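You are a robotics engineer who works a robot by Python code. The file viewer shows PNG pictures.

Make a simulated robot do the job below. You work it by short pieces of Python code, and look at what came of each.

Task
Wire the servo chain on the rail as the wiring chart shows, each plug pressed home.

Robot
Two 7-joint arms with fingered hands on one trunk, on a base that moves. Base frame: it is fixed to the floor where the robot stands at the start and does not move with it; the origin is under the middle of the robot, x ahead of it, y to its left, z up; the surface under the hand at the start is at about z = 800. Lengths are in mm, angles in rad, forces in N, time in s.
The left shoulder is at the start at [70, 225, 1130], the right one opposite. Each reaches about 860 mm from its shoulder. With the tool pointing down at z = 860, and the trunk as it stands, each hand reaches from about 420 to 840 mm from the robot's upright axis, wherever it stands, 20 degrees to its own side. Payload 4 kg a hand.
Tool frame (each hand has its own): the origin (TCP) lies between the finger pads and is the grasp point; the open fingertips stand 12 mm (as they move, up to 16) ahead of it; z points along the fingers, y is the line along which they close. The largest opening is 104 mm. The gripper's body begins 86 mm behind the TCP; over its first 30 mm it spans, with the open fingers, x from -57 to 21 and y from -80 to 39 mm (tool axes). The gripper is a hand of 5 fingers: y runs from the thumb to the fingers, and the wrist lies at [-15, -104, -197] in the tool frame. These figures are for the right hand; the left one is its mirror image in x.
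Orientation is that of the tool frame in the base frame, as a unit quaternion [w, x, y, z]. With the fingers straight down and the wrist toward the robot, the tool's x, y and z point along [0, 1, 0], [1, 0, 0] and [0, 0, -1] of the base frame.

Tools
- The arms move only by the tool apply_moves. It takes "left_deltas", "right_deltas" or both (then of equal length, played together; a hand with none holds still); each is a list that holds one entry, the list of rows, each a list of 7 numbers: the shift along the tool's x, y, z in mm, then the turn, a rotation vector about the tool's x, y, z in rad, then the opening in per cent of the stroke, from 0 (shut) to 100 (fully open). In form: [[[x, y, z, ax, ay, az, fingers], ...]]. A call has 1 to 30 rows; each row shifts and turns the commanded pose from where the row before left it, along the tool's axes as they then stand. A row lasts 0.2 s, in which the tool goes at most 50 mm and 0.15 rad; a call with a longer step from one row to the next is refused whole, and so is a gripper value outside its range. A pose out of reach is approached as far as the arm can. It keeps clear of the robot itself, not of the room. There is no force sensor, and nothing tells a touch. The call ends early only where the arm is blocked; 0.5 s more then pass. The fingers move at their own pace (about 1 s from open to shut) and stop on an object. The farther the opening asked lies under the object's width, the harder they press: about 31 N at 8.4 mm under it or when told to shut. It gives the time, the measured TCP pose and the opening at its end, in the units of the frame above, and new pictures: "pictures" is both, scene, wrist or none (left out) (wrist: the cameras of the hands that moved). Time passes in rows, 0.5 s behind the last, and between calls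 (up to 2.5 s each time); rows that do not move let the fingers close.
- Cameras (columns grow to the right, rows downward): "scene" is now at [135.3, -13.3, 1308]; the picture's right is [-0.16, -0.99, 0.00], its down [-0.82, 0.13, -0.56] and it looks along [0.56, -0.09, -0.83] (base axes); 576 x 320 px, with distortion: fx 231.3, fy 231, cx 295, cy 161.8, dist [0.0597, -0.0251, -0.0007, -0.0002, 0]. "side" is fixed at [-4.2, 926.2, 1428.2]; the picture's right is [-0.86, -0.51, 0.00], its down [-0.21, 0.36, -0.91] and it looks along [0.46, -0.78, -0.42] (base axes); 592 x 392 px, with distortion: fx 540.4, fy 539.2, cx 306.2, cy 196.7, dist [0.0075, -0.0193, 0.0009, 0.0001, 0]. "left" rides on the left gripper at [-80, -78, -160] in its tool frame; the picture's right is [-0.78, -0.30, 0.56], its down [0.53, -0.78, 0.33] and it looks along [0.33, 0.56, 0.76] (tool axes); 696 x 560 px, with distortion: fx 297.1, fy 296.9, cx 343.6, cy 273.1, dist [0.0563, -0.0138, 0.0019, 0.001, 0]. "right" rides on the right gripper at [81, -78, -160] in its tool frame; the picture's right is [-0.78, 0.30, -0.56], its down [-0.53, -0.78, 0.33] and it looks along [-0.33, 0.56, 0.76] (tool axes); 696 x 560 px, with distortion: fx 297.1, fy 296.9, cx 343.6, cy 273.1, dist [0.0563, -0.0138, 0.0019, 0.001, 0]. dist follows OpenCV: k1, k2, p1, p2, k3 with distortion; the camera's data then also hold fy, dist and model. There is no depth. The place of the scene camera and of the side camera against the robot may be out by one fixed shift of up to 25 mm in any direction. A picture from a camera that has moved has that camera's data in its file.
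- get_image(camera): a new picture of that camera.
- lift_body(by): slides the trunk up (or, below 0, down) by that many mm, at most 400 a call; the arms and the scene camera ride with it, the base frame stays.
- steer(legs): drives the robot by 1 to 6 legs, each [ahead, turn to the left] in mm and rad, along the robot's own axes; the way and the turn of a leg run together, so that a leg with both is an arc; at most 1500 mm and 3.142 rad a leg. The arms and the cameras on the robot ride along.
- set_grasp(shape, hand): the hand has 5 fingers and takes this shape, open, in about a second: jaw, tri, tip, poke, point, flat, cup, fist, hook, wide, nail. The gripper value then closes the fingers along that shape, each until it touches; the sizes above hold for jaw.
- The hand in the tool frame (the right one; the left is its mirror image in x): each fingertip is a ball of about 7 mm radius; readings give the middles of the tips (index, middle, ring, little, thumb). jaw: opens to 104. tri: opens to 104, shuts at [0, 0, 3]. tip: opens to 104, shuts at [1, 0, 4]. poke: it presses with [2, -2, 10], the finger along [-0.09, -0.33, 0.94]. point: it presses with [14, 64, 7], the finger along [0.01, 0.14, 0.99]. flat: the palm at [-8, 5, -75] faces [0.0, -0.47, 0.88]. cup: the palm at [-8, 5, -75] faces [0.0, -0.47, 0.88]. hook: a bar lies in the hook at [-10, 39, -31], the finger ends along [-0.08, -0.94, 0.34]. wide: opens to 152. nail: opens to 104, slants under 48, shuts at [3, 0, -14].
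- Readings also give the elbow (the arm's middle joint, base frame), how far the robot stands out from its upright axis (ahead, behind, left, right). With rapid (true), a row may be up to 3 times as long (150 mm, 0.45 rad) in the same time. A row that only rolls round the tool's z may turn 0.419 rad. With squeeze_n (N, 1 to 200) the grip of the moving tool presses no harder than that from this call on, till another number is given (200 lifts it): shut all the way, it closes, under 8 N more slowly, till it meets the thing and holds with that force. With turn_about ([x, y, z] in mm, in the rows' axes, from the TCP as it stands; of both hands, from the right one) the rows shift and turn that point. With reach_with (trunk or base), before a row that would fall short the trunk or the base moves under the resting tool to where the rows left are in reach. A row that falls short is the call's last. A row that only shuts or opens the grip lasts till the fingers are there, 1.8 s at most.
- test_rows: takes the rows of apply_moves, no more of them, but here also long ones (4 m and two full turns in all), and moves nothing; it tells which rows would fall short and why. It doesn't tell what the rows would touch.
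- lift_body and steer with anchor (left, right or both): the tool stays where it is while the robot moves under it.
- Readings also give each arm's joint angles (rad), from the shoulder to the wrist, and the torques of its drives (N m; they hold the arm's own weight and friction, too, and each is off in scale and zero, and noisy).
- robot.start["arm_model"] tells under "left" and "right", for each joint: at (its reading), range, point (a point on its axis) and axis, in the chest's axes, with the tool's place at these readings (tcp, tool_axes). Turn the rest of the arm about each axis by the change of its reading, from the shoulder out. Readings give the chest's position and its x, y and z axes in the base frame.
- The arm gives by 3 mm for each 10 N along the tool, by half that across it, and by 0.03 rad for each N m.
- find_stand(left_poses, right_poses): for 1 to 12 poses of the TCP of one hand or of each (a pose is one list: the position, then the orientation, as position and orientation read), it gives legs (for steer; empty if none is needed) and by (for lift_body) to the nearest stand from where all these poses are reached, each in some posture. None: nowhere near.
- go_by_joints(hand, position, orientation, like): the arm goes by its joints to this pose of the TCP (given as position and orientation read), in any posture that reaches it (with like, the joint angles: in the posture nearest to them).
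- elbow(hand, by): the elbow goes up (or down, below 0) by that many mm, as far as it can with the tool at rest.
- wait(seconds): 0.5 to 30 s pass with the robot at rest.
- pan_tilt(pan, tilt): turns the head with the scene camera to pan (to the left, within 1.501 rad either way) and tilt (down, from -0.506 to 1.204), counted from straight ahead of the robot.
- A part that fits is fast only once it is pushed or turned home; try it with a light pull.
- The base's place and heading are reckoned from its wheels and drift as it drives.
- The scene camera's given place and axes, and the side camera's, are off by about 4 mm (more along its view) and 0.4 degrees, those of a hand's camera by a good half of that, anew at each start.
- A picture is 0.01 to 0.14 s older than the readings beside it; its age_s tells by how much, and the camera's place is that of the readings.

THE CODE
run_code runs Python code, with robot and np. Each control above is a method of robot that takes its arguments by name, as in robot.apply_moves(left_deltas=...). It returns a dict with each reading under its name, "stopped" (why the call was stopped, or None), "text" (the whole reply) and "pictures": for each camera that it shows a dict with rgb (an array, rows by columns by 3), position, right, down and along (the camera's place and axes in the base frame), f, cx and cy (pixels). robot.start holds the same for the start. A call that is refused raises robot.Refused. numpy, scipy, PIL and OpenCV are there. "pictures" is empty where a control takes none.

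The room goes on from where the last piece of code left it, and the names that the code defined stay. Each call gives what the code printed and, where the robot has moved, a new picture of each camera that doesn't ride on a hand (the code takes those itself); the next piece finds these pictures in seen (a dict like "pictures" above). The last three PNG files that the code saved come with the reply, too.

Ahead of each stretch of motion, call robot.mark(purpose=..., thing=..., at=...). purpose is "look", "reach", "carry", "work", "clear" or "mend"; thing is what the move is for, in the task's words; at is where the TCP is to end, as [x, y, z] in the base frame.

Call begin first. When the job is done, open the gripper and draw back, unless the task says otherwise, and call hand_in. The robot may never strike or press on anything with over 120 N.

Request:
begin()

```text
The code runs in /workdir/runs/start0.
clock: 0.0
left_position: [462.4, 116.2, 1051.3]
left_orientation: [0.0, 0.707, 0.707, 0.0]
left_opening: 103.8
left_shape: jaw
left_fingertips: [[-6.0, 58.4, 2.4], [10.6, 58.8, 3.8], [27.6, 60.6, 1.0], [42.3, 56.7, -18.5], [0.0, -58.9, 2.1]]
left_joint angles: [1.377, 0.595, -0.915, 2.203, 1.047, -2.011, 1.257]
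left_joint torques: [13.83, 0.71, 6.16, -1.69, -0.68, 0.2, 0.2]
left_elbow: [349.1, 397.8, 1086.6]
right_position: [438.0, -259.0, 1046.2]
right_orientation: [0.0, 0.707, 0.707, 0.0]
right_opening: 103.9
right_shape: jaw
right_fingertips: [[6.6, 58.4, 2.4], [-10.5, 58.8, 3.9], [-26.8, 59.1, -0.3], [-43.2, 57.8, -19.4], [0.2, -58.0, 1.2]]
right_joint angles: [1.26, 1.157, -0.757, 2.327, 1.257, -1.728, 0.997]
right_joint torques: [10.19, 2.61, 5.49, -1.25, -0.58, 0.49, 0.03]
right_elbow: [215.5, -522.2, 1098.8]
trunk travel left (down, up): [-625.0, 315.0]
robot x, y, heading: [5.6, 2.9, 0.001]
stands out: [539.0, 270.0, 474.0, 597.0]
chest position: [0.4, -0.4, 1130.9]
chest axes: [[1.0, 0.0, -0.0002], [0.0, 1.0, 0.0001], [0.0002, -0.0001, 1.0]]
head pan, tilt: [-0.157, 0.972]
at 0 s; pictures: scene, side
```

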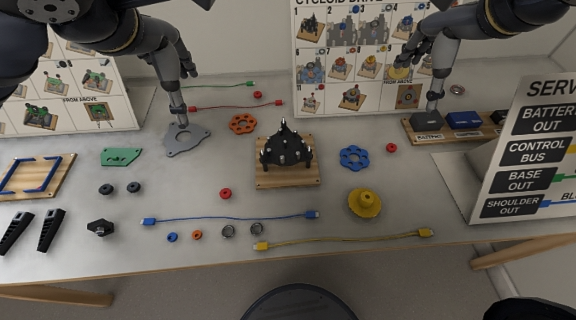

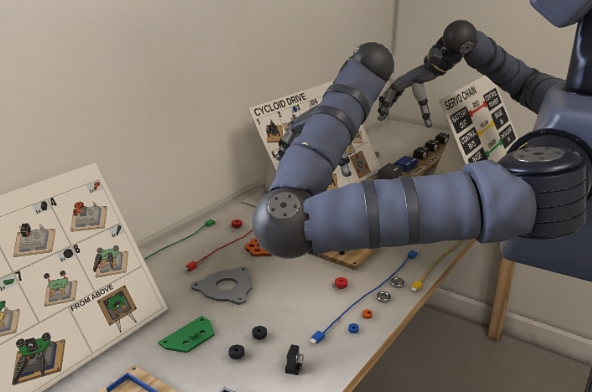

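```python
import cv2, numpy as np
from PIL import Image
print(robot.start.keys())
print(robot.start['arm_model'])
def save(p,name,s=2,crop=None):
    im=p['rgb'] if isinstance(p,dict) else p
    if crop is not None:
        x0,y0,x1,y1=crop; im=im[y0:y1,x0:x1]
    im=cv2.resize(np.ascontiguousarray(im),None,fx=s,fy=s,interpolation=cv2.INTER_CUBIC)
    Image.fromarray(im).save(name)
P={}
for c in ['scene','left','right']:
    r=robot.get_image(camera=c)
    P[c]=r['pictures'][c]
    print(c,{k:v for k,v in P[c].items() if k!='rgb'})
save(P['scene'],'s.png',3);save(P['left'],'l.png',2);save(P['right'],'r.png',2)
```

```text
dict_keys(['stopped', 'text', 'clock', 'left_position', 'left_orientation', 'left_opening', 'left_shape', 'left_fingertips', 'left_joint angles', 'left_joint torques', 'left_elbow', 'right_position', 'right_orientation', 'right_opening', 'right_shape', 'right_fingertips', 'right_joint angles', 'right_joint torques', 'right_elbow', 'trunk travel left (down, up)', 'robot x, y, heading', 'stands out', 'chest position', 'chest axes', 'head pan, tilt', 'pictures', 'arm_model'])
{'left': {'at': [1.37689, 0.59586, -0.91508, 2.20278, 1.04755, -2.0101, 1.25699], 'range': [[-1.15192, 2.96706], [-0.40143, 2.56563], [-2.56563, 2.56563], [0.03491, 2.51327], [-2.86234, 2.86234], [-2.00713, 2.00713], [-3.00197, 3.00197]], 'point': [[69.8, 155.1, 0.1], [69.8, 225.1, 0.1], [150.2, 280.6, -15.7], [348.9, 397.2, -42.3], [365.3, 313.1, 11.6], [358.4, 131.6, 118.6], [391.5, 131.6, 74.7]], 'axis': [[0.0, -1.0, 0.0001], [0.1925, 0.0001, 0.9813], [-0.8122, -0.5612, 0.1594], [0.1832, -0.5047, -0.8436], [0.0328, 0.8608, -0.5078], [-0.7595, -0.3088, -0.5725], [-0.602, 0.0, 0.7985]], 'slides': [False, False, False, False, False, False, False], 'tcp': [462.9, 116.6, -78.6], 'tool_axes':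 [[-0.0001, 1.0, -0.0001], [1.0, 0.0001, 0.0002], [0.0002, -0.0001, -1.0]]}, 'right': {'at': [1.25943, 1.15663, -0.75765, 2.32652, 1.25646, -1.72805, 0.99641], 'range': [[-1.15192, 2.96706], [-0.40143, 2.56563], [-2.56563, 2.56563], [0.03491, 2.51327], [-2.86234, 2.86234], [-2.00713, 2.00713], [-3.00197, 3.00197]], 'point': [[69.8, -154.9, 0.1], [69.8, -224.9, 0.1], [107.7, -315.6, -12.1], [212.7, -521.5, -30.6], [262.7, -448.8, 18.9], [333.3, -274.0, 113.2], [366.4, -274.0, 69.3]], 'axis': [[0.0, -1.0, 0.0001], [-0.3062, -0.0001, -0.952], [0.3832, -0.9154, -0.1232], [-0.4227, -0.2923, 0.8578], [0.3349, 0.8291, 0.4476], [0.6701, -0.5436, 0.5054], [0.6017, -0.0008, -0.7987]], 'slides': [False, False, False, False, False, False, False], 'tcp': [437.8, -259.2, -84.0], 'tool_axes': [[0.0007, 1.0, -0.0005], [1.0, -0.0007, -0.0001], [-0.0001, -0.0005, -1.0]]}}
scene {'position': array([ 135.3,  -13.3, 1308. ]), 'right': array([-0.1561, -0.9877,  0.    ]), 'down': array([-0.8161,  0.129 , -0.5633]), 'along': array([ 0.5564, -0.0879, -0.8263]), 'f': 231.3, 'cx': 295.0, 'cy': 161.8, 'fy': 231.0, 'dist': array([ 0.0597, -0.0251, -0.0007, -0.0002,  0.    ]), 'model': 'radial', 'age_s': 0.026}
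left {'position': array([ 384.8,   36.8, 1211.5]), 'right': array([-0.2965, -0.7767, -0.5558]), 'down': array([-0.7769,  0.5346, -0.3326]), 'along': array([ 0.5554,  0.3332, -0.7619]), 'f': 297.1, 'cx': 343.6, 'cy': 273.1, 'fy': 296.9, 'dist': array([ 0.0563, -0.0138,  0.0019,  0.001 ,  0.    ]), 'model': 'radial', 'age_s': 0.046}
right {'position': array([ 360.7, -178.7, 1203.4]), 'right': array([ 0.295 , -0.776 ,  0.5575]), 'down': array([-0.7775, -0.5342, -0.3321]), 'along': array([ 0.5555, -0.3355, -0.7609]), 'f': 297.1, 'cx': 343.6, 'cy': 273.1, 'fy': 296.9, 'dist': array([ 0.0563, -0.0138,  0.0019,  0.001 ,  0.    ]), 'model': 'radial', 'age_s': 0.038}
at 0 s; pictures: s.png, l.png, r.png
```

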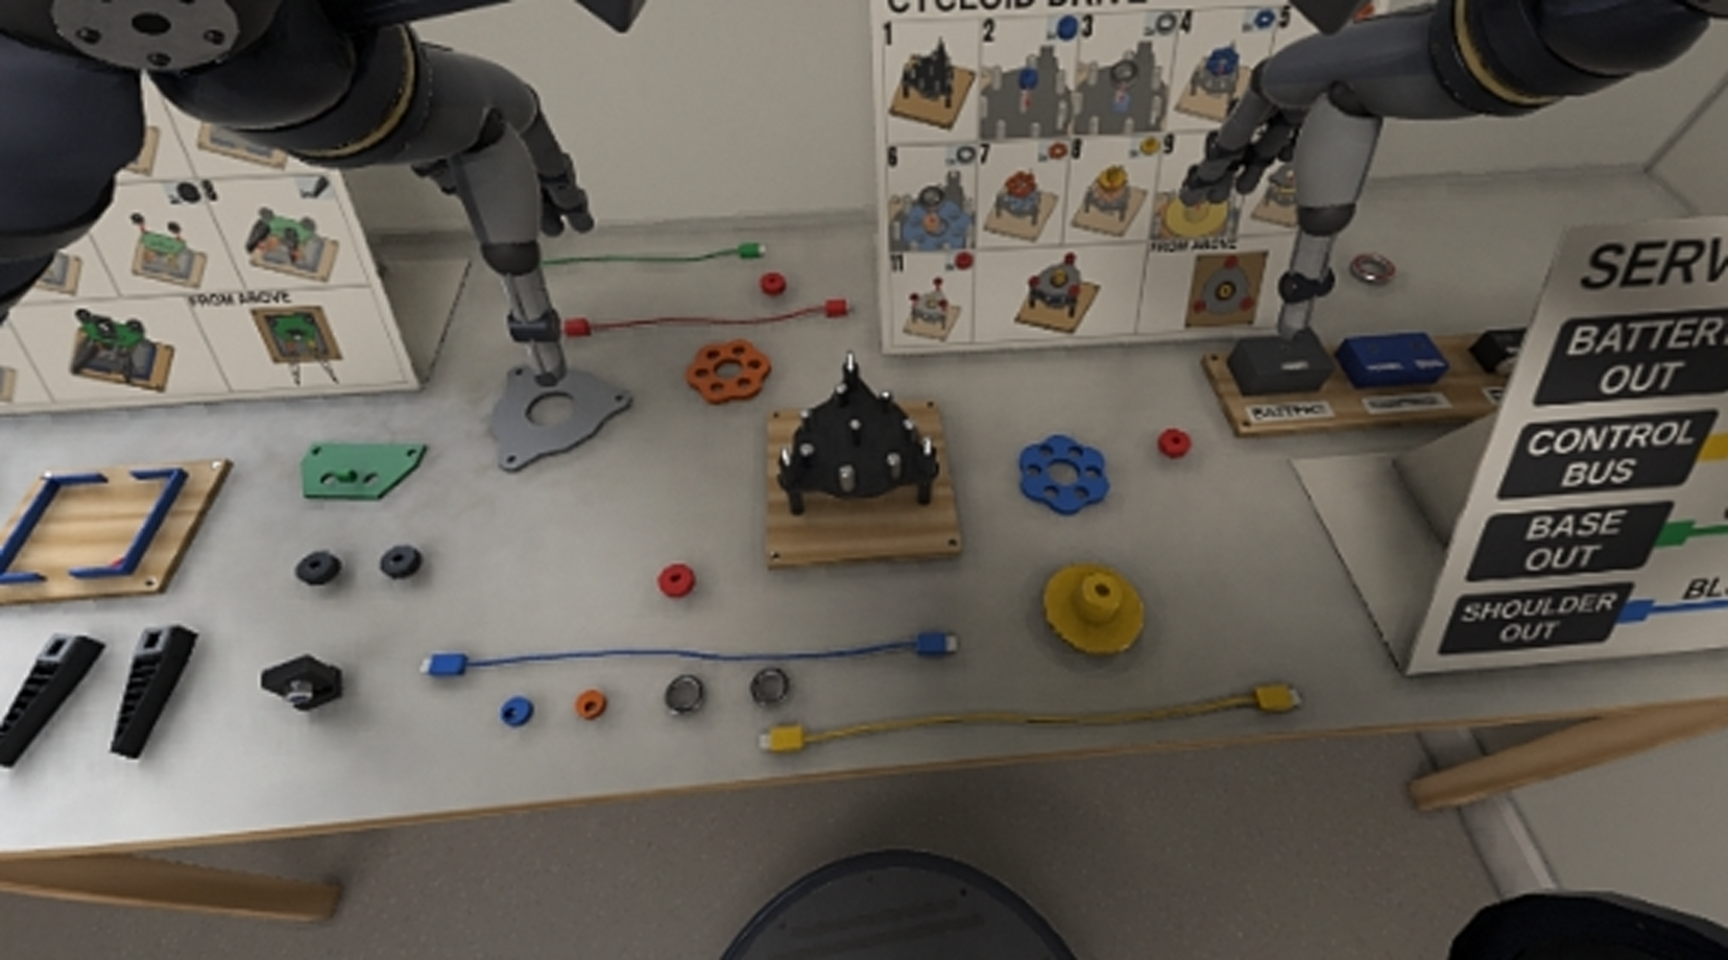

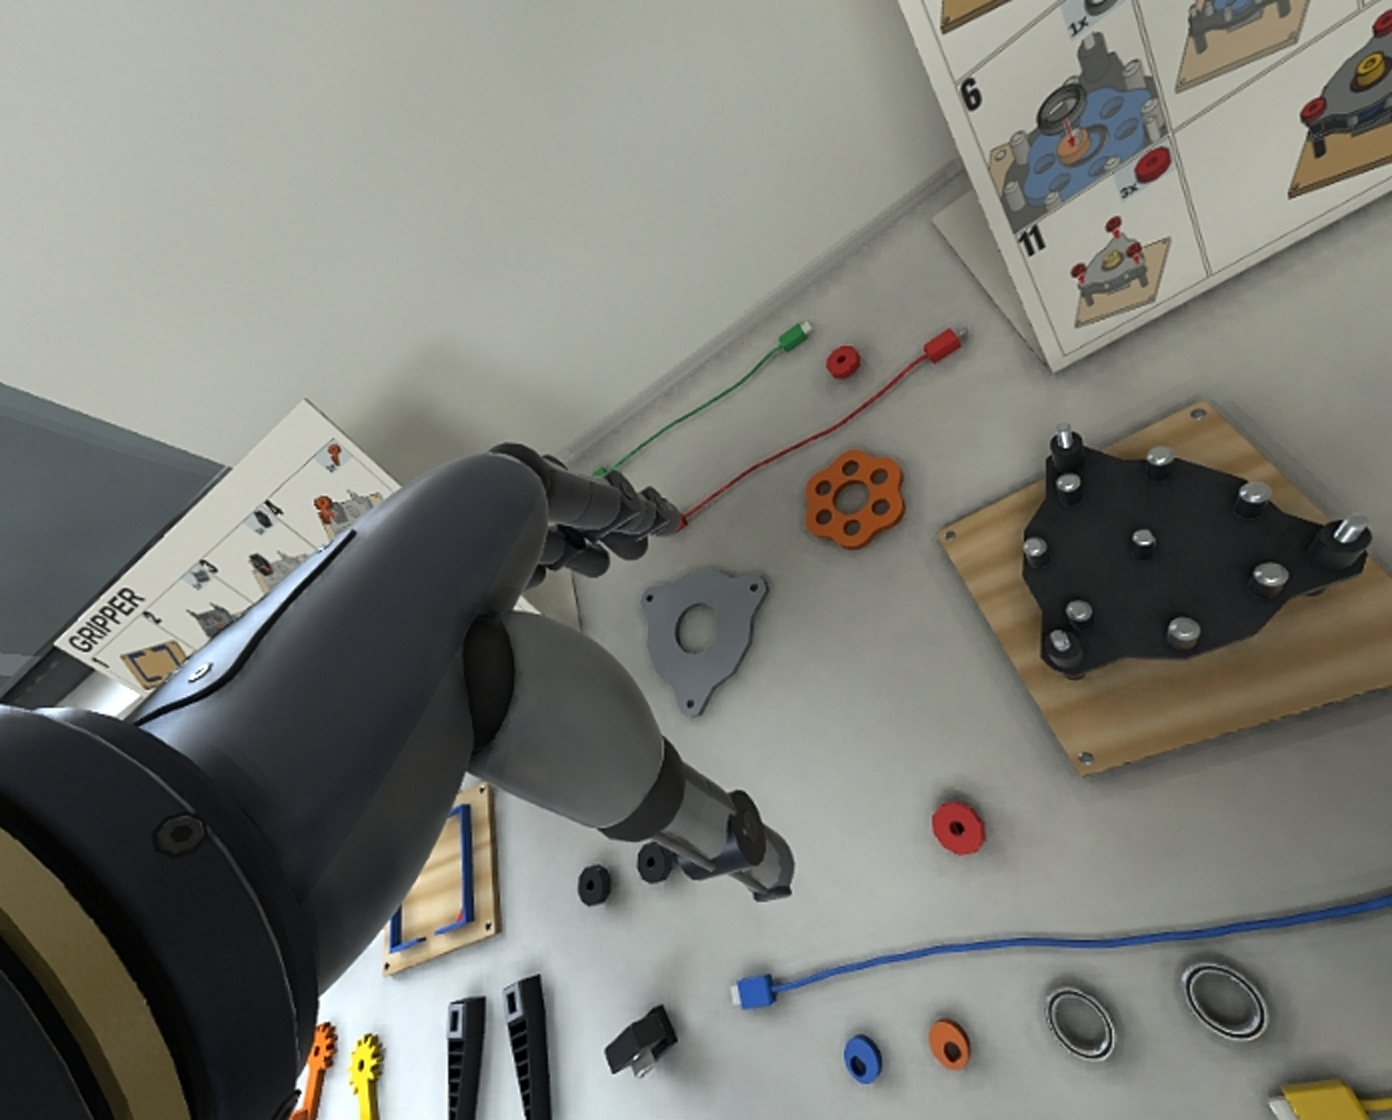

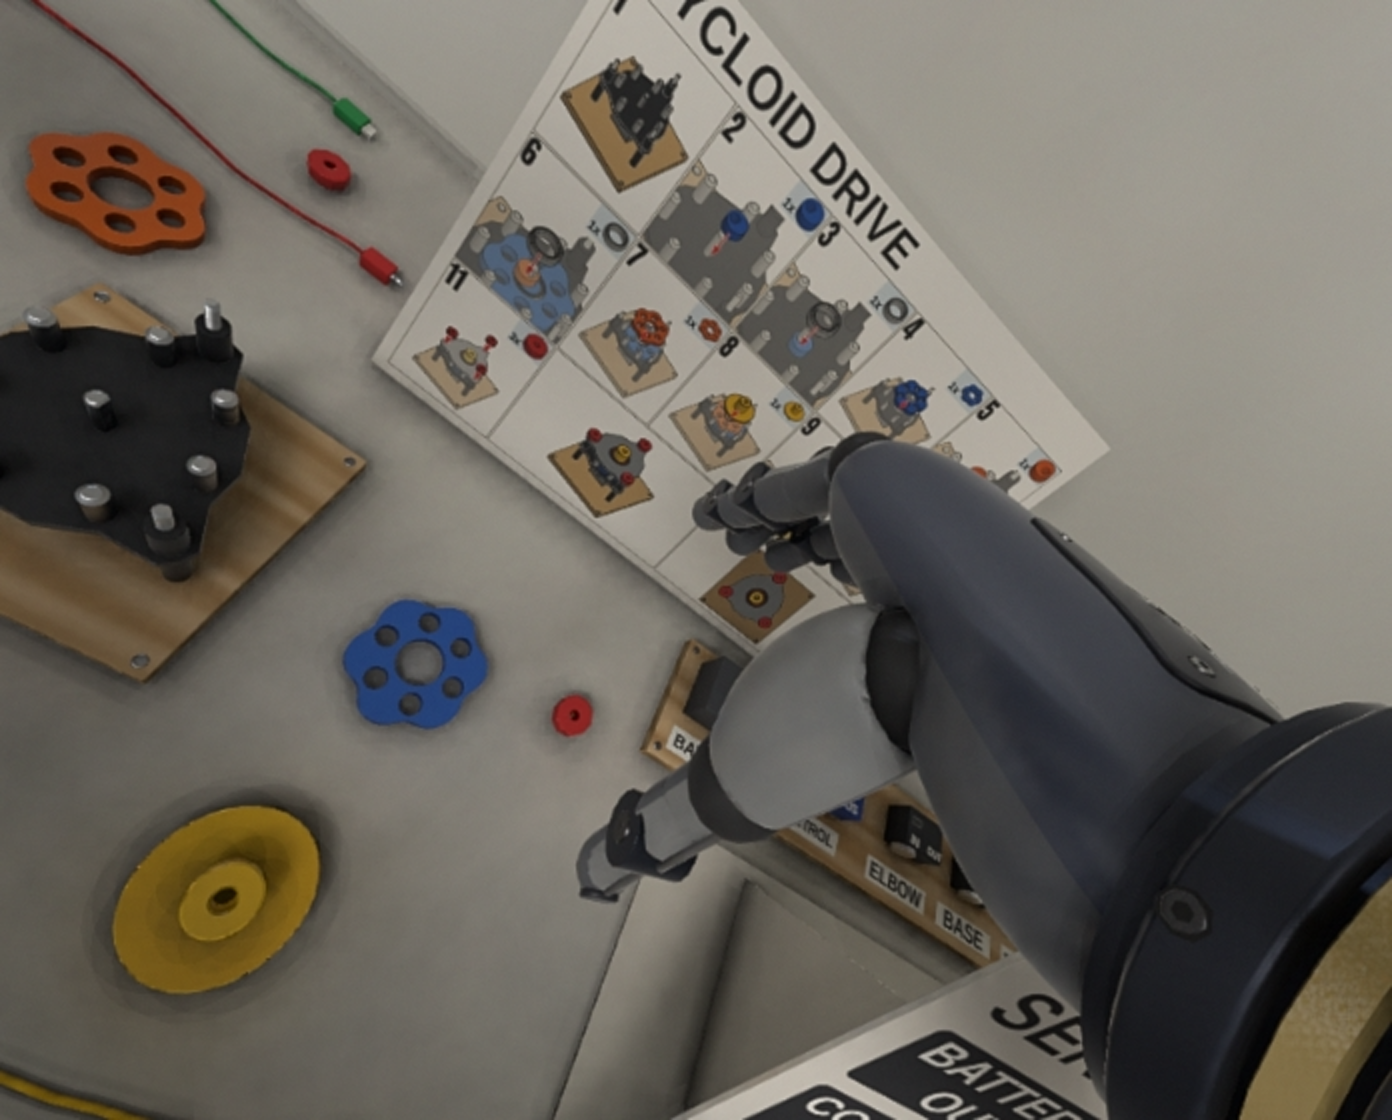

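```python
r=robot.get_image(camera='side'); P['side']=r['pictures']['side']; print({k:v for k,v in P['side'].items() if k!='rgb'})
robot.mark(purpose='look',thing='wiring chart and rail',at=[438,-259,1046])
r=robot.pan_tilt(pan=-1.0,tilt=0.65)
P['scene2']=r['pictures']['scene']
print({k:v for k,v in P['scene2'].items() if k!='rgb'})
save(P['scene2'],'s.png',3); save(P['side'],'side.png',3)
```

```text
{'position': array([  -4.2,  926.2, 1428.2]), 'right': array([-0.8606, -0.5092,  0.    ]), 'down': array([-0.2138,  0.3613, -0.9076]), 'along': array([ 0.4622, -0.7811, -0.4198]), 'f': 540.4, 'cx': 306.2, 'cy': 196.7, 'fy': 539.2, 'dist': array([ 0.0075, -0.0193,  0.0009,  0.0001,  0.    ]), 'model': 'radial', 'age_s': 0.041}
{'position': array([ 108.4,  -90.6, 1339.7]), 'right': array([-8.414e-01, -5.404e-01,  1.000e-04]), 'down': array([-0.3265,  0.5083, -0.7969]), 'along': array([ 0.4306, -0.6705, -0.6041]), 'f': 231.3, 'cx': 295.0, 'cy': 161.8, 'fy': 231.0, 'dist': array([ 0.0597, -0.0251, -0.0007, -0.0002,  0.    ]), 'model': 'radial', 'age_s': 0.047}
at 2 s; pictures: scene, side, s.png, side.png
```

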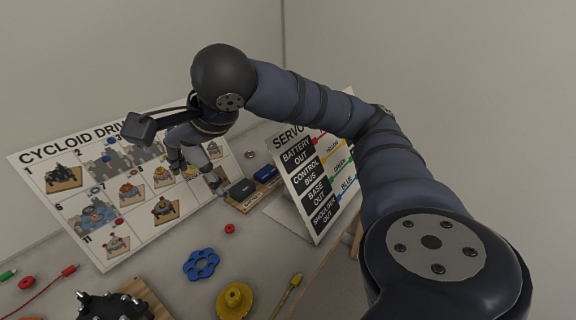

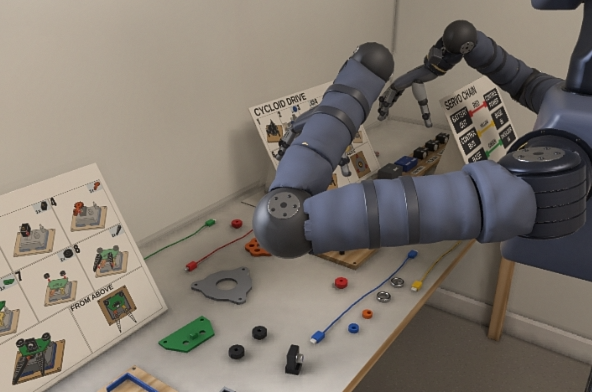

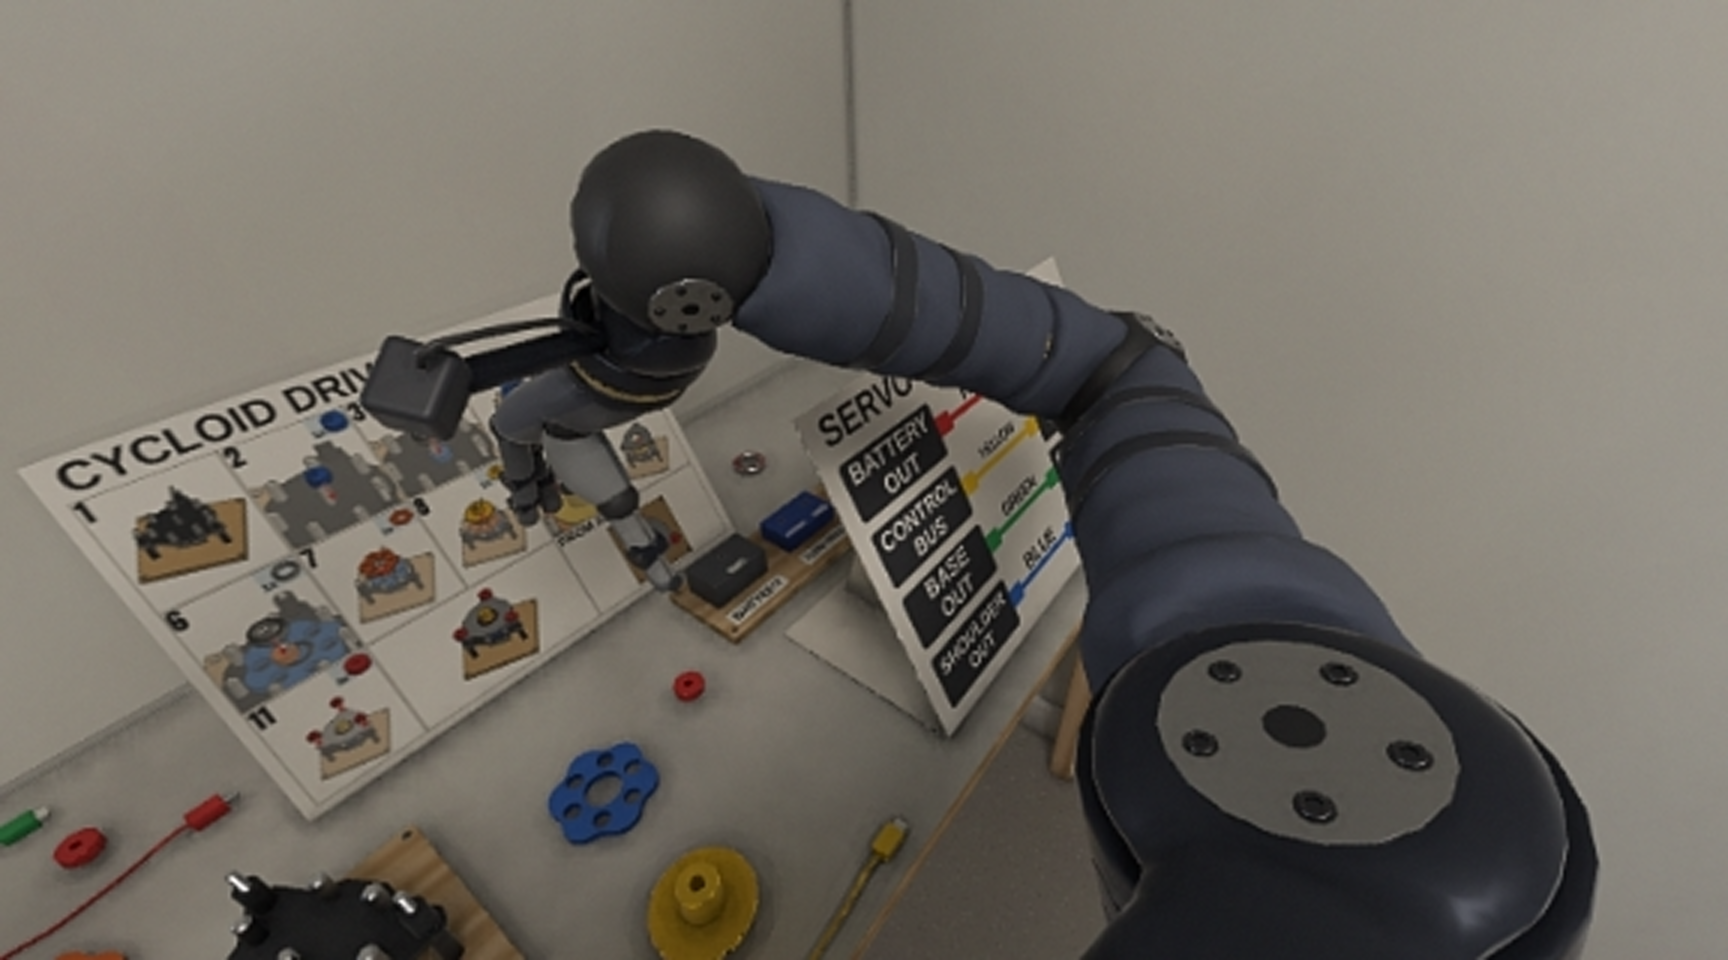

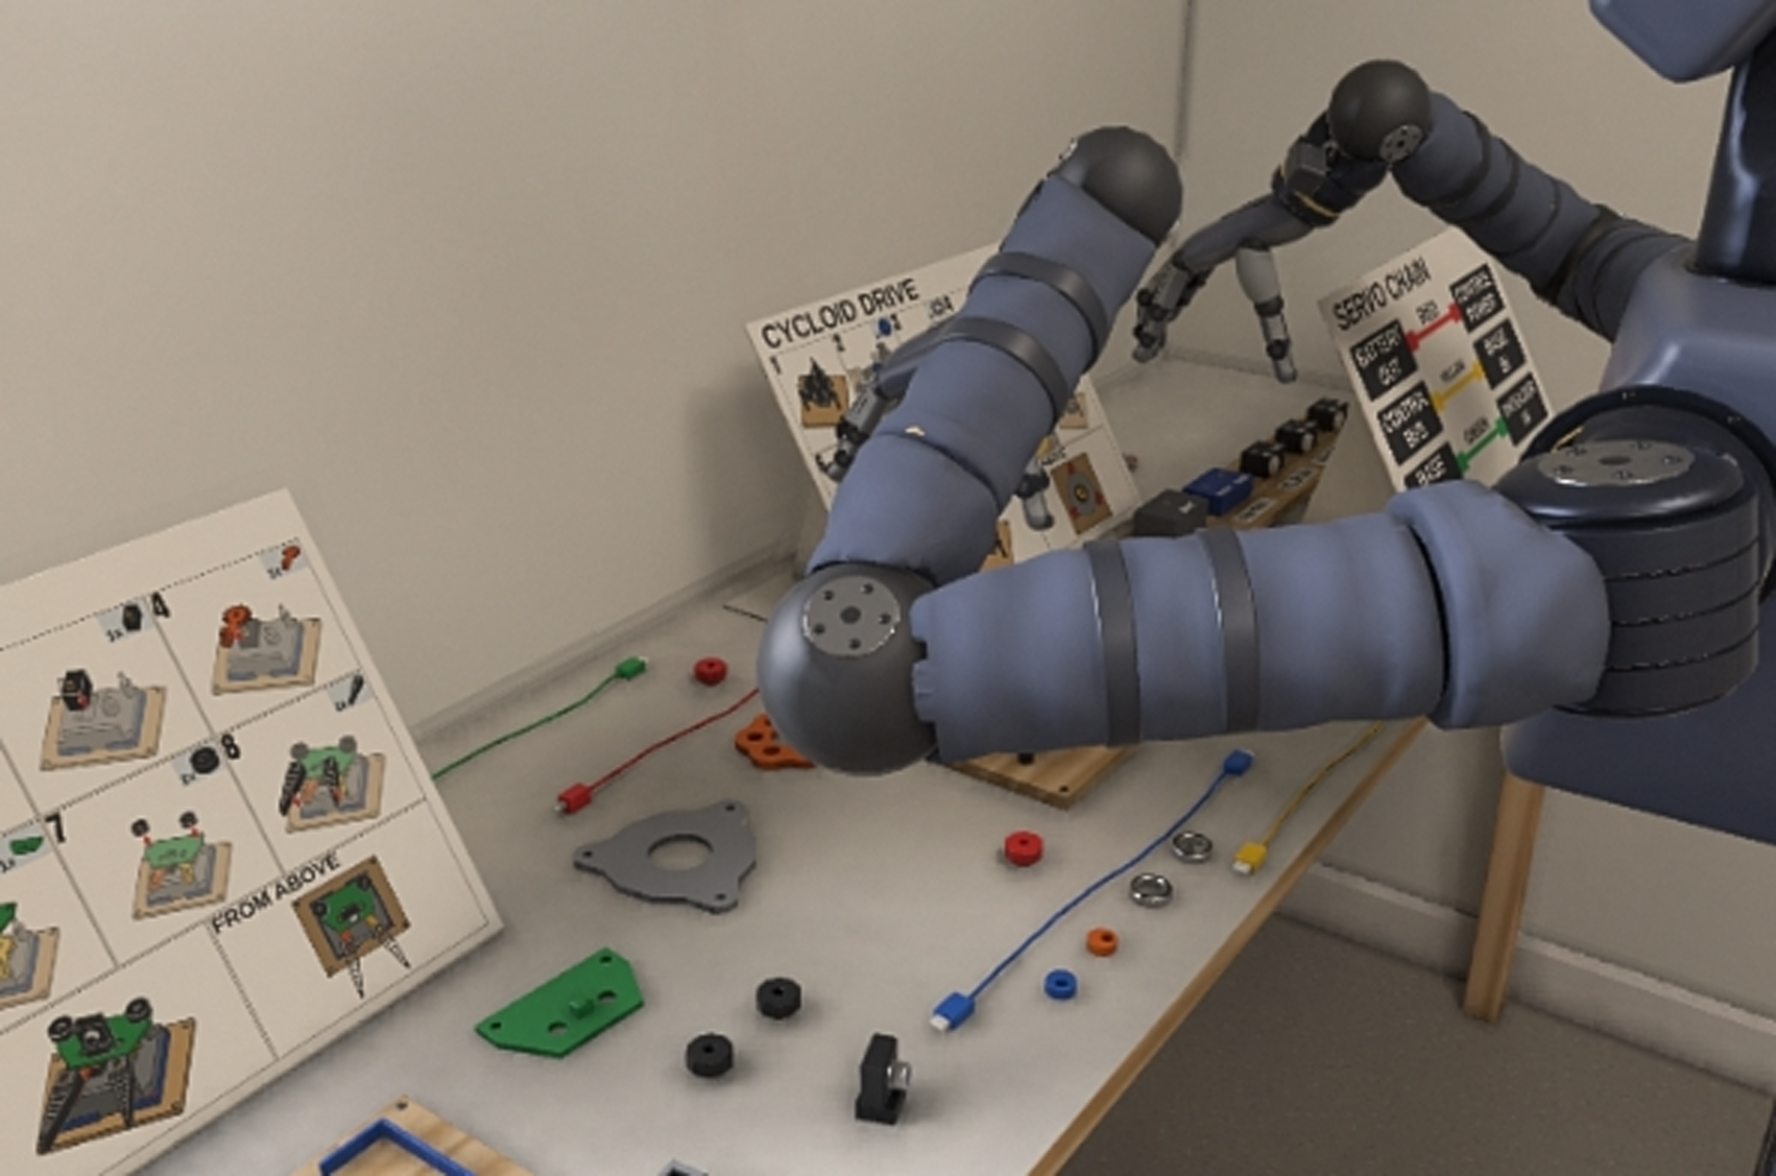

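```python
from scipy.spatial.transform import Rotation as Rot
np.set_printoptions(precision=1,suppress=True,linewidth=160)
def KD(p):
    return np.array([[p['f'],0,p['cx']],[0,p['fy'],p['cy']],[0,0,1.]]),np.array(p['dist'],float)
def Rc(p):
    M=np.array([p['right'],p['down'],p['along']],float).T
    u,s,vt=np.linalg.svd(M); return u@vt
def ray(p,u,v):
    K,D=KD(p)
    x=cv2.undistortPointsIter(np.array([[[u,v]]],float),K,D,None,None,(3,50,1e-9))[0,0]
    d=Rc(p)@np.array([x[0],x[1],1]); return np.array(p['position'],float),d/np.linalg.norm(d)
def hit(p,u,v,z=800):
    o,d=ray(p,u,v); return o+d*(z-o[2])/d[2]
def proj(p,X):
    K,D=KD(p); X=np.atleast_2d(np.array(X,float))
    Xc=(X-p['position'])@Rc(p)
    return cv2.projectPoints(Xc,np.zeros(3),np.zeros(3),K,D)[0][:,0]
def tri(*obs):
    A=np.zeros((3,3));b=np.zeros(3);rs=[]
    for p,u,v in obs:
        o,d=ray(p,u,v);M=np.eye(3)-np.outer(d,d);A+=M;b+=M@o;rs.append((o,M))
    X=np.linalg.solve(A,b); return X,np.array([np.linalg.norm(M@(X-o)) for o,M in rs])
def U(u,v,s): return ((u+.5)/s-.5,(v+.5)/s-.5)
S=P['scene'];L=P['left'];R=P['right'];SD=P['side'];S2=P['scene2']
print('red plug R',tri((S,*U(836,308,3)),(L,*U(942,346,2)),(R,*U(378,266,2)),(S2,*U(206,812,3))))
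print('red plug R',tri((L,*U(942,346,2)),(R,*U(378,266,2))))
print('green plug R',tri((S,*U(749,251,3)),(L,*U(793,337,2)),(R,*U(351,115,2)),(SD,*U(629,668,3))))
print('green plug R',tri((L,*U(793,337,2)),(R,*U(351,115,2))))
print('blue plug L',tri((S,*U(447,665,3)),(L,*U(755,991,2)),(SD,*U(954,1009,3))))
print('board corner',tri((L,*U(1198,413,2)),(R,*U(349,461,2))),tri((L,*U(949,536,2)),(R,*U(100,296,2))))
for n,(u,v) in dict(redL=(578,327),redR=(836,308),greenR=(749,251),blueL=(447,665),blueR=(934,644),yelL=(785,739),yelR=(1275,697),tableedge1=(0,858),tableedge2=(1728,700),wall1=(400,232),wall2=(860,210),wall3=(1640,168),chartFL=(1408,672),chartBL=(1291,460),chartFR=(1728,652),cycFL=(882,354),railFL=(1238,434),railBL=(1202,358),gripFR=(419,388),gripBR=(470,260)).items():
    print(n,hit(S,*U(u,v,3),800))
print('chart top L',tri((S,*U(1567,228,3)),(S2,*U(795,420,3)),(SD,*U(1318,300,3))))
print('chart top R',tri((S2,*U(1053,258,3)),(SD,*U(1462,228,3))))
print('cyc top L',tri((S2,*U(18,470,3)),(SD,*U(745,320,3))))
for n,(u,v) in dict(bat=(1170,505),ctl=(1220,485),s1=(1262,452),s2=(1295,430),s3=(1327,408)).items():
    print(n,hit(SD,*U(u,v,3),840))
for n,(u,v) in dict(bat=(1280,352),ctl=(1392,347),s1=(1500,340)).items():
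    print(n,hit(S,*U(u,v,3),840))
print(hit(L,*U(600,472,2),800))
save(P['side'],'side.png',7,(360,60,530,190))
save(P['right'],'r.png',5,(310,300,540,510))
```

```text
red plug R (array([695.9, -46.4, 813.7]), array([3.5, 5.6, 2.8, 4.9]))
red plug R (array([699.4, -41.9, 808.3]), array([0.4, 0.4]))
green plug R (array([797. ,  38. , 817.5]), array([3.9, 3.7, 0.1, 0.9]))
green plug R (array([803.9,  41.7, 810.9]), array([0.5, 0.5]))
blue plug L (array([364.7, 271.5, 814. ]), array([1.5, 5.4, 4. ]))
board corner (array([ 551.1, -111.5,  812.9]), array([0.1, 0.1])) (array([561. ,  31.1, 812.4]), array([0.1, 0.1]))
redL [724.3 216.  800. ]
redR [713.9 -50.6 800. ]
greenR [822.8  36.1 800. ]
blueL [369.7 278.5 800. ]
blueR [327.3 -80.8 800. ]
yelL [275.2  36.7 800. ]
yelR [ 251.2 -316.2  800. ]
tableedge1 [281.5 534.6 800. ]
tableedge2 [ 200.9 -631.2  800. ]
wall1 [910.6 424.9 800. ]
wall2 [879.6 -99.3 800. ]
wall3 [  799.3 -1054.2   800. ]
chartFL [ 254.6 -419.5  800. ]
chartBL [ 448.9 -429.5  800. ]
chartFR [ 232.7 -659.9  800. ]
cycFL [639.  -88.8 800. ]
railFL [ 484.4 -396.7  800. ]
railBL [ 581.5 -403.6  800. ]
gripFR [659.6 356.3 800. ]
gripBR [849.3 340.4 800. ]
chart top L (array([ 396.4, -415.4, 1074.3]), array([2. , 1.1, 1.1]))
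chart top R (array([ 393.9, -914.2, 1044.7]), array([2.3, 2.3]))
cyc top L (array([ 768.1, -103.4, 1076. ]), array([2.1, 2.1]))
bat [ 535.2 -465.6  840. ]
ctl [ 513.  -541.9  840. ]
s1 [ 510.2 -656.8  840. ]
s2 [ 503.4 -743.4  840. ]
s3 [ 497.1 -836.2  840. ]
bat [ 541.8 -445.2  840. ]
ctl [ 530.9 -546.7  840. ]
s1 [ 523.  -646.3  840. ]
[834.1 282.2 800. ]
at 2 s; pictures: side.png, r.png
```

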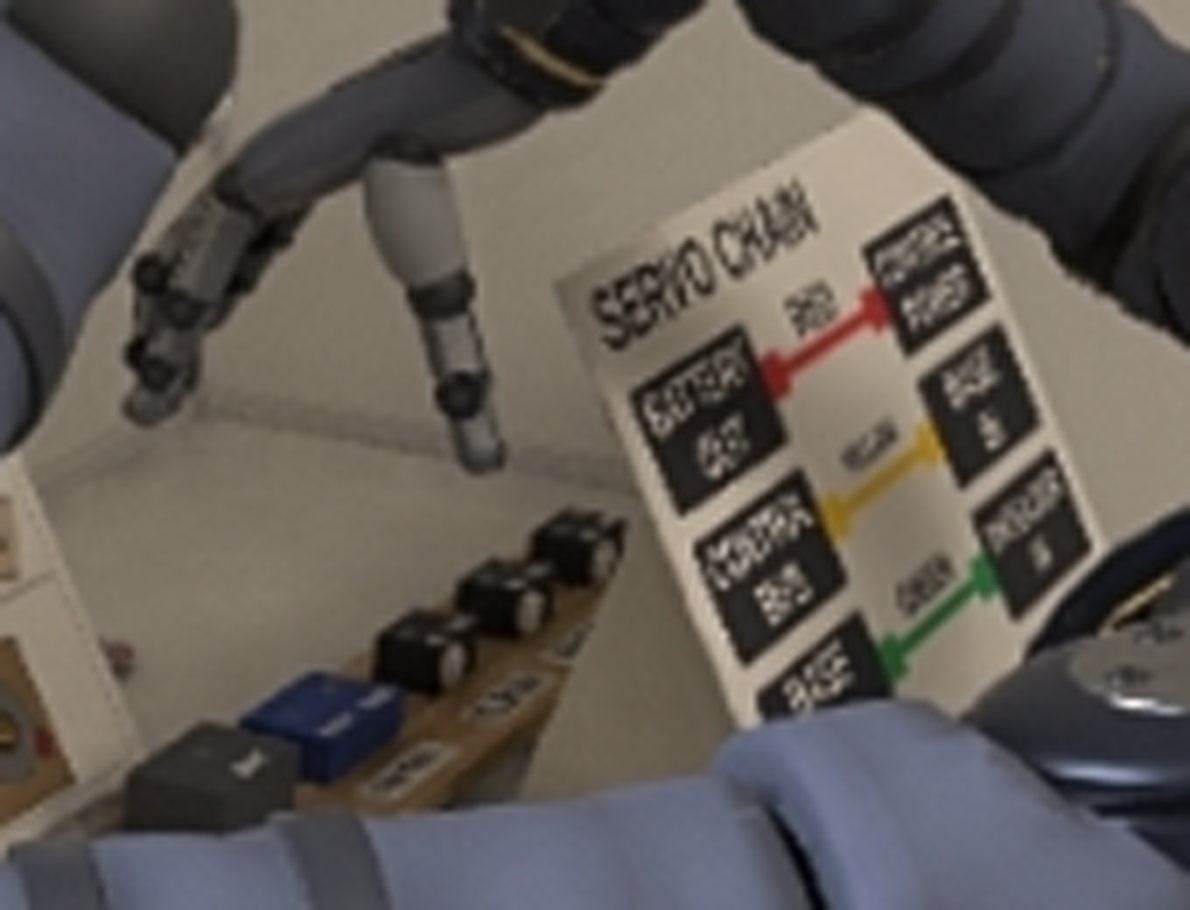

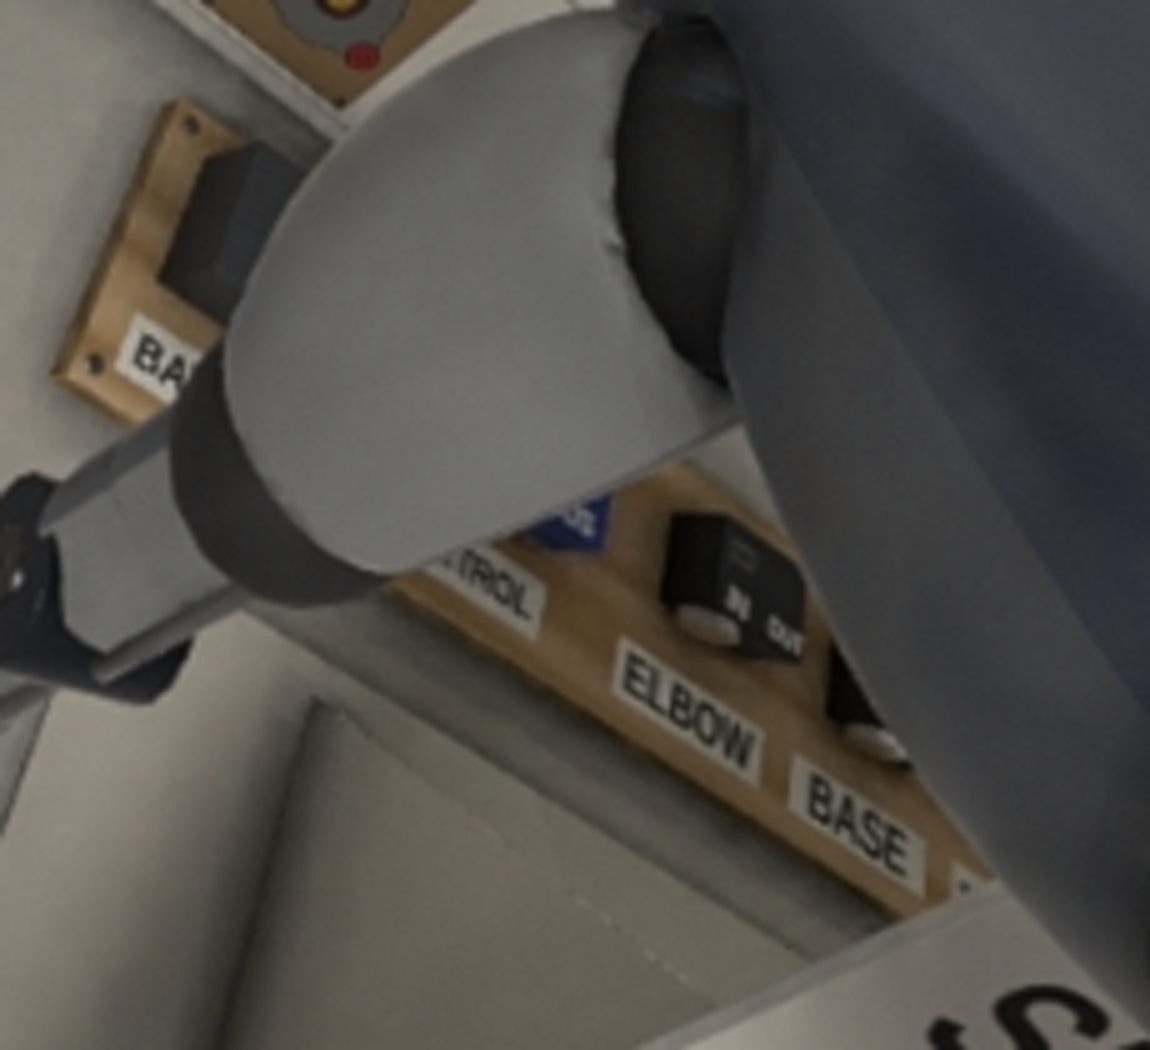

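```python
import os
print(os.cpu_count())
def topview(p,cx,cy,z,half=25,res=0.1):
    n=int(2*half/res)
    xs=cx+half-(np.arange(n)+.5)*res; ys=cy+half-(np.arange(n)+.5)*res
    X,Y=np.meshgrid(xs,ys,indexing='ij')
    uv=projf(p,np.stack([X.ravel(),Y.ravel(),np.full(n*n,z)],1)).astype(np.float32).reshape(n,n,2)
    return cv2.remap(p['rgb'],uv[...,0],uv[...,1],cv2.INTER_CUBIC)
def projf(p,X):
    X=np.atleast_2d(np.array(X,float)); Xc=(X-p['position'])@Rc(p)
    x=Xc[:,0]/Xc[:,2];y=Xc[:,1]/Xc[:,2];k1,k2,p1,p2,k3=p['dist'];r2=x*x+y*y
    g=1+k1*r2+k2*r2*r2
    xd=x*g+2*p1*x*y+p2*(r2+2*x*x);yd=y*g+p1*(r2+2*y*y)+2*p2*x*y
    return np.stack([p['f']*xd+p['cx'],p['fy']*yd+p['cy']],1)
a=hit(L,*U(755,991,2),812);b=hit(L,*U(1322,1102,2),812);c=hit(R,*U(378,266,2),812);d=hit(R,*U(351,115,2),812);e=hit(R,310+742/5,300+555/5,840)
print(a,b,c,d,e)
ims=[topview(L,*a),topview(L,*b),topview(R,*c),topview(R,*d),topview(L,*c),np.clip(topview(R,*e)*2.5,0,255).astype(np.uint8)]
Image.fromarray(np.vstack([np.hstack(ims[:3]),np.hstack(ims[3:])])).save('t.png')
```

```text
2
[369.4 275.6 812. ] [279.7  42.5 812. ] [696.7 -43.1 812. ] [803.3  41.2 812. ] [ 523.4 -630.7  840. ]
at 2 s; pictures: t.png
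```

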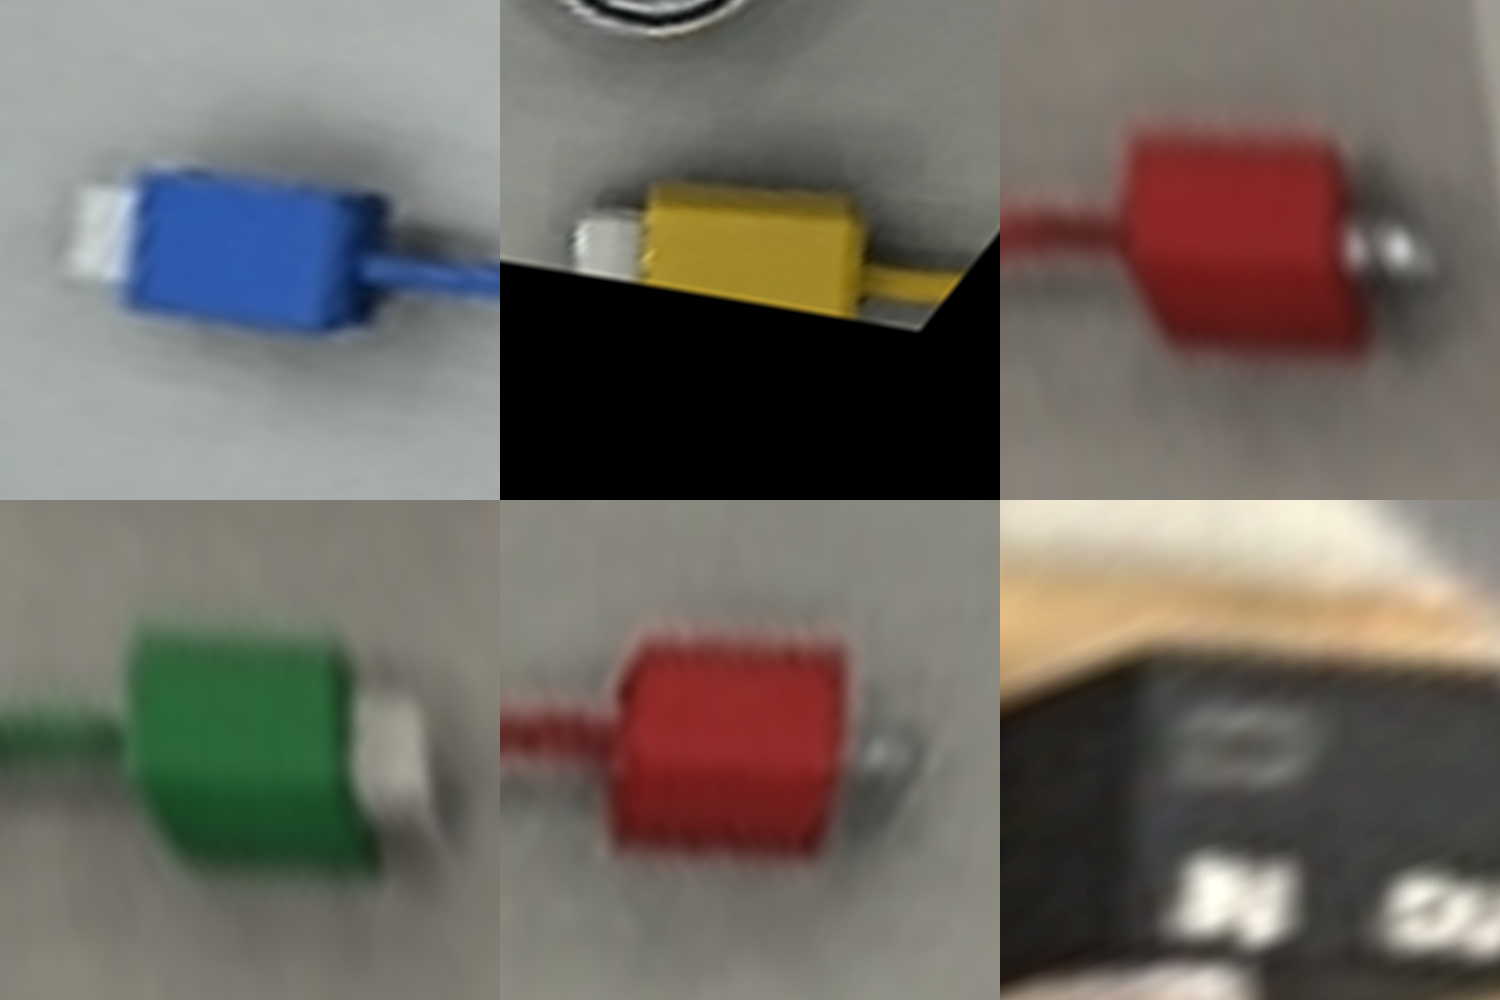

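```python
def plane_line(p,a,b):
    o,d1=ray(p,*a);_,d2=ray(p,*b);n=np.cross(d1,d2);return o,n/np.linalg.norm(n)
# wall corner: vertical line seen from two cameras
def xy_cross(o1,d1,o2,d2):
    t=np.linalg.solve(np.array([d1[:2],-d2[:2]]).T,(o2-o1)[:2]);return o1[:2]+t[0]*d1[:2]
print('corner',xy_cross(*ray(S2,*U(850,100,3)),*ray(SD,*U(1186,80,3))), hit(S,*U(1645,170,3),803),hit(SD,*U(1165,350,3),803),hit(SD,*U(1330,383,3),803))
print('leg R foot',hit(S,*U(1422,800,3),0),hit(SD,*U(1482,1015,3),0),hit(S2,*U(1062,772,3),0),'leg L',hit(S,*U(333,905,3),0))
print('skirting',hit(S,*U(1420,735,3),0),hit(S,*U(1500,895,3),0),hit(SD,*U(1275,912,3),0),hit(SD,*U(1770,1098,3),0))
print('base front',hit(S,*U(900,852,3),300),hit(S,*U(900,852,3),200),hit(S,*U(722,958,3),300),hit(S,*U(1075,958,3),300))
print('cyc top R',tri((R,*U(1109,448,2)),(S2,*U(600,285,3))), 'cyc BR',hit(S2,*U(742,540,3),803),hit(SD,*U(1150,515,3),803),'BL',hit(R,*U(374,360,2),803),hit(L,*U(1055,372,2),803))
for z in (1060,1075): print(hit(R,*U(1109,448,2),z),hit(S2,*U(1053,258,3),z),hit(SD,*U(1462,228,3),z),hit(S2,*U(18,470,3),z),hit(S2,*U(795,420,3),z))
print('chart edge R cam',hit(R,*U(675,1119,2),1074),hit(R,*U(1020,955,2),1074))
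print('rail',hit(R,*U(693,640,2),813),hit(R,*U(641,749,2),813),hit(R,310+910/5,300+915/5,813))
print('chart base',hit(R,*U(638,875,2),803),hit(R,*U(555,1119,2),803),hit(R,*U(752,878,2),803),hit(R,*U(965,985,2),803))
r=robot.test_rows(right_deltas=[[[0,0,-50,0,0,0,100]]]);print(r)
print(robot.find_stand(right_poses=[[505,-850,870,0,0.707,-0.707,0]]))
```

```text
corner [  769.7 -1024.7] [  790.7 -1051.    803. ] [  795.2 -1078.    803. ] [  556.8 -1047.2   803. ]
leg R foot [ 233.  -953.6    0. ] [ 230.7 -949.3    0. ] [ 233.2 -954.4    0. ] leg L [360.7 834.4   0. ]
skirting [  332.8 -1013.4     0. ] [  86. -993.   -0.] [  546.8 -1029.4     0. ] [-117.3 -971.4    0. ]
base front [250.9 -49.7 300. ] [262.3 -53.4 200. ] [176.5 176.5 300. ] [ 111.5 -235.8  300. ]
cyc top R (array([ 784.3, -555. , 1048.1]), array([1.6, 1.6])) cyc BR [ 575.7 -509.5  803. ] [ 576. -517.  803.] BL [632.4 -80.1 803. ] [629.7 -81.6 803. ]
[ 755.8 -528.5 1060. ] [ 382.  -875.4 1060. ] [ 374.8 -833.7 1060. ] [ 802.1 -104.  1060. ] [ 411.4 -434.1 1060. ]
[ 714.4 -491.9 1075. ] [ 367.4 -833.3 1075. ] [ 359.4 -762.  1075. ] [ 764.9 -103.3 1075. ] [ 395.2 -415.7 1075. ]
chart edge R cam [ 340.4 -276.1 1074. ] [ 398.7 -389.2 1074. ]
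rail [ 571.5 -384.6  813. ] [ 475.6 -372.6  813. ] [ 452.  -761.5  813. ]
chart base [ 405.  -406.4  803. ] [ 284.7 -401.8  803. ] [ 433.8 -500.5  803. ] [ 433.4 -749.6  803. ]
{'stopped': None, 'text': 'every row is in reach\nright fingertips at the last pose, as now bent (base frame): [[496.0, -253.0, 1093.0], [497.0, -270.0, 1092.0], [497.0, -287.0, 1096.0], [495.0, -302.0, 1115.0], [379.0, -259.0, 1094.0]]', 'every row is in reach': '', 'right fingertips at the last pose, as now bent (base frame)': [[496.0, -253.0, 1093.0], [497.0, -270.0, 1092.0], [497.0, -287.0, 1096.0], [495.0, -302.0, 1115.0], [379.0, -259.0, 1094.0]], 'pictures': {}}
{'stopped': None, 'text': 'legs: [[0.0, -0.785], [318.2, 0.0], [0.0, 0.785]]\nby: 0.0', 'legs': [[0.0, -0.785], [318.2, 0.0], [0.0, 0.785]], 'by': 0.0, 'pictures': {}}
at 2 s; pictures: scene, side
```

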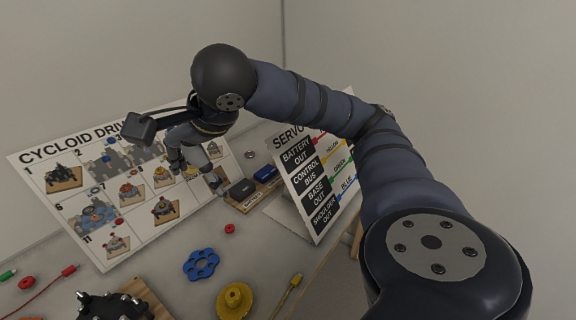

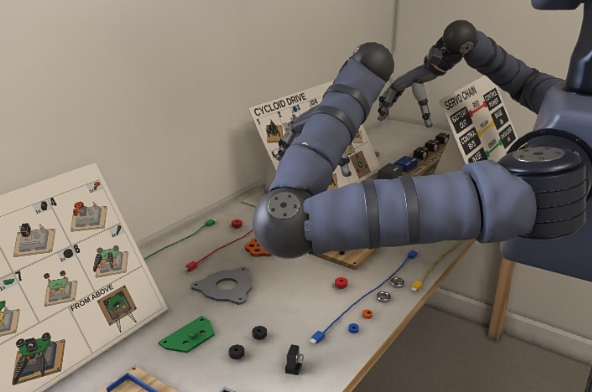

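```python
robot.mark(purpose='reach',thing='red cable plugs',at=[699,-42,812])
r=robot.set_grasp(shape='tip',hand='right');
r=robot.set_grasp(shape='tip',hand='left');print(r['text'])
last=r
def pic(c):
    return robot.get_image(camera=c)['pictures'][c]
P['l1']=pic('left');P['r1']=pic('right');P['sd1']=pic('side');P['s1']=pic('scene')
save(P['r1'],'r.png',2);save(P['sd1'],'side.png',7,(360,10,500,140));save(P['s1'],'s.png',7,(110,60,270,210))
```

```text
clock: 3.5
left_position: [462.3, 116.3, 1051.4]
left_orientation: [0.0, 0.707, 0.707, 0.0]
left_opening: 97.6
left_shape: tip
left_fingertips: [[0.0, 57.9, 1.3], [9.6, -2.5, -45.2], [26.3, -7.4, -51.5], [37.1, -9.2, -55.8], [0.0, -58.9, 2.1]]
left_joint angles: [1.377, 0.595, -0.915, 2.203, 1.047, -2.011, 1.257]
left_joint torques: [13.89, 0.18, 6.49, -1.57, -0.68, 0.17, 0.2]
left_elbow: [349.1, 397.8, 1086.6]
right_position: [438.0, -259.1, 1046.2]
right_orientation: [0.0, 0.707, 0.707, 0.0]
right_opening: 97.6
right_shape: tip
right_fingertips: [[-1.0, 58.3, 2.2], [-8.6, -2.9, -46.2], [-25.1, -6.9, -54.8], [-35.7, -7.7, -60.1], [0.2, -59.8, 1.7]]
right_joint angles: [1.26, 1.157, -0.757, 2.327, 1.257, -1.728, 0.997]
right_joint torques: [10.15, 2.7, 5.41, -1.09, -0.53, 0.46, 0.04]
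right_elbow: [215.5, -522.2, 1098.8]
trunk travel left (down, up): [-625.0, 315.0]
robot x, y, heading: [5.6, 2.9, 0.001]
stands out: [530.0, 270.0, 474.0, 597.0]
chest position: [0.3, -0.4, 1130.9]
chest axes: [[1.0, 0.0, -0.0001], [0.0, 1.0, 0.0001], [0.0001, -0.0001, 1.0]]
head pan, tilt: [-1.0, 0.649]
at 4 s; pictures: scene, side, r.png, side.png, s.png
```

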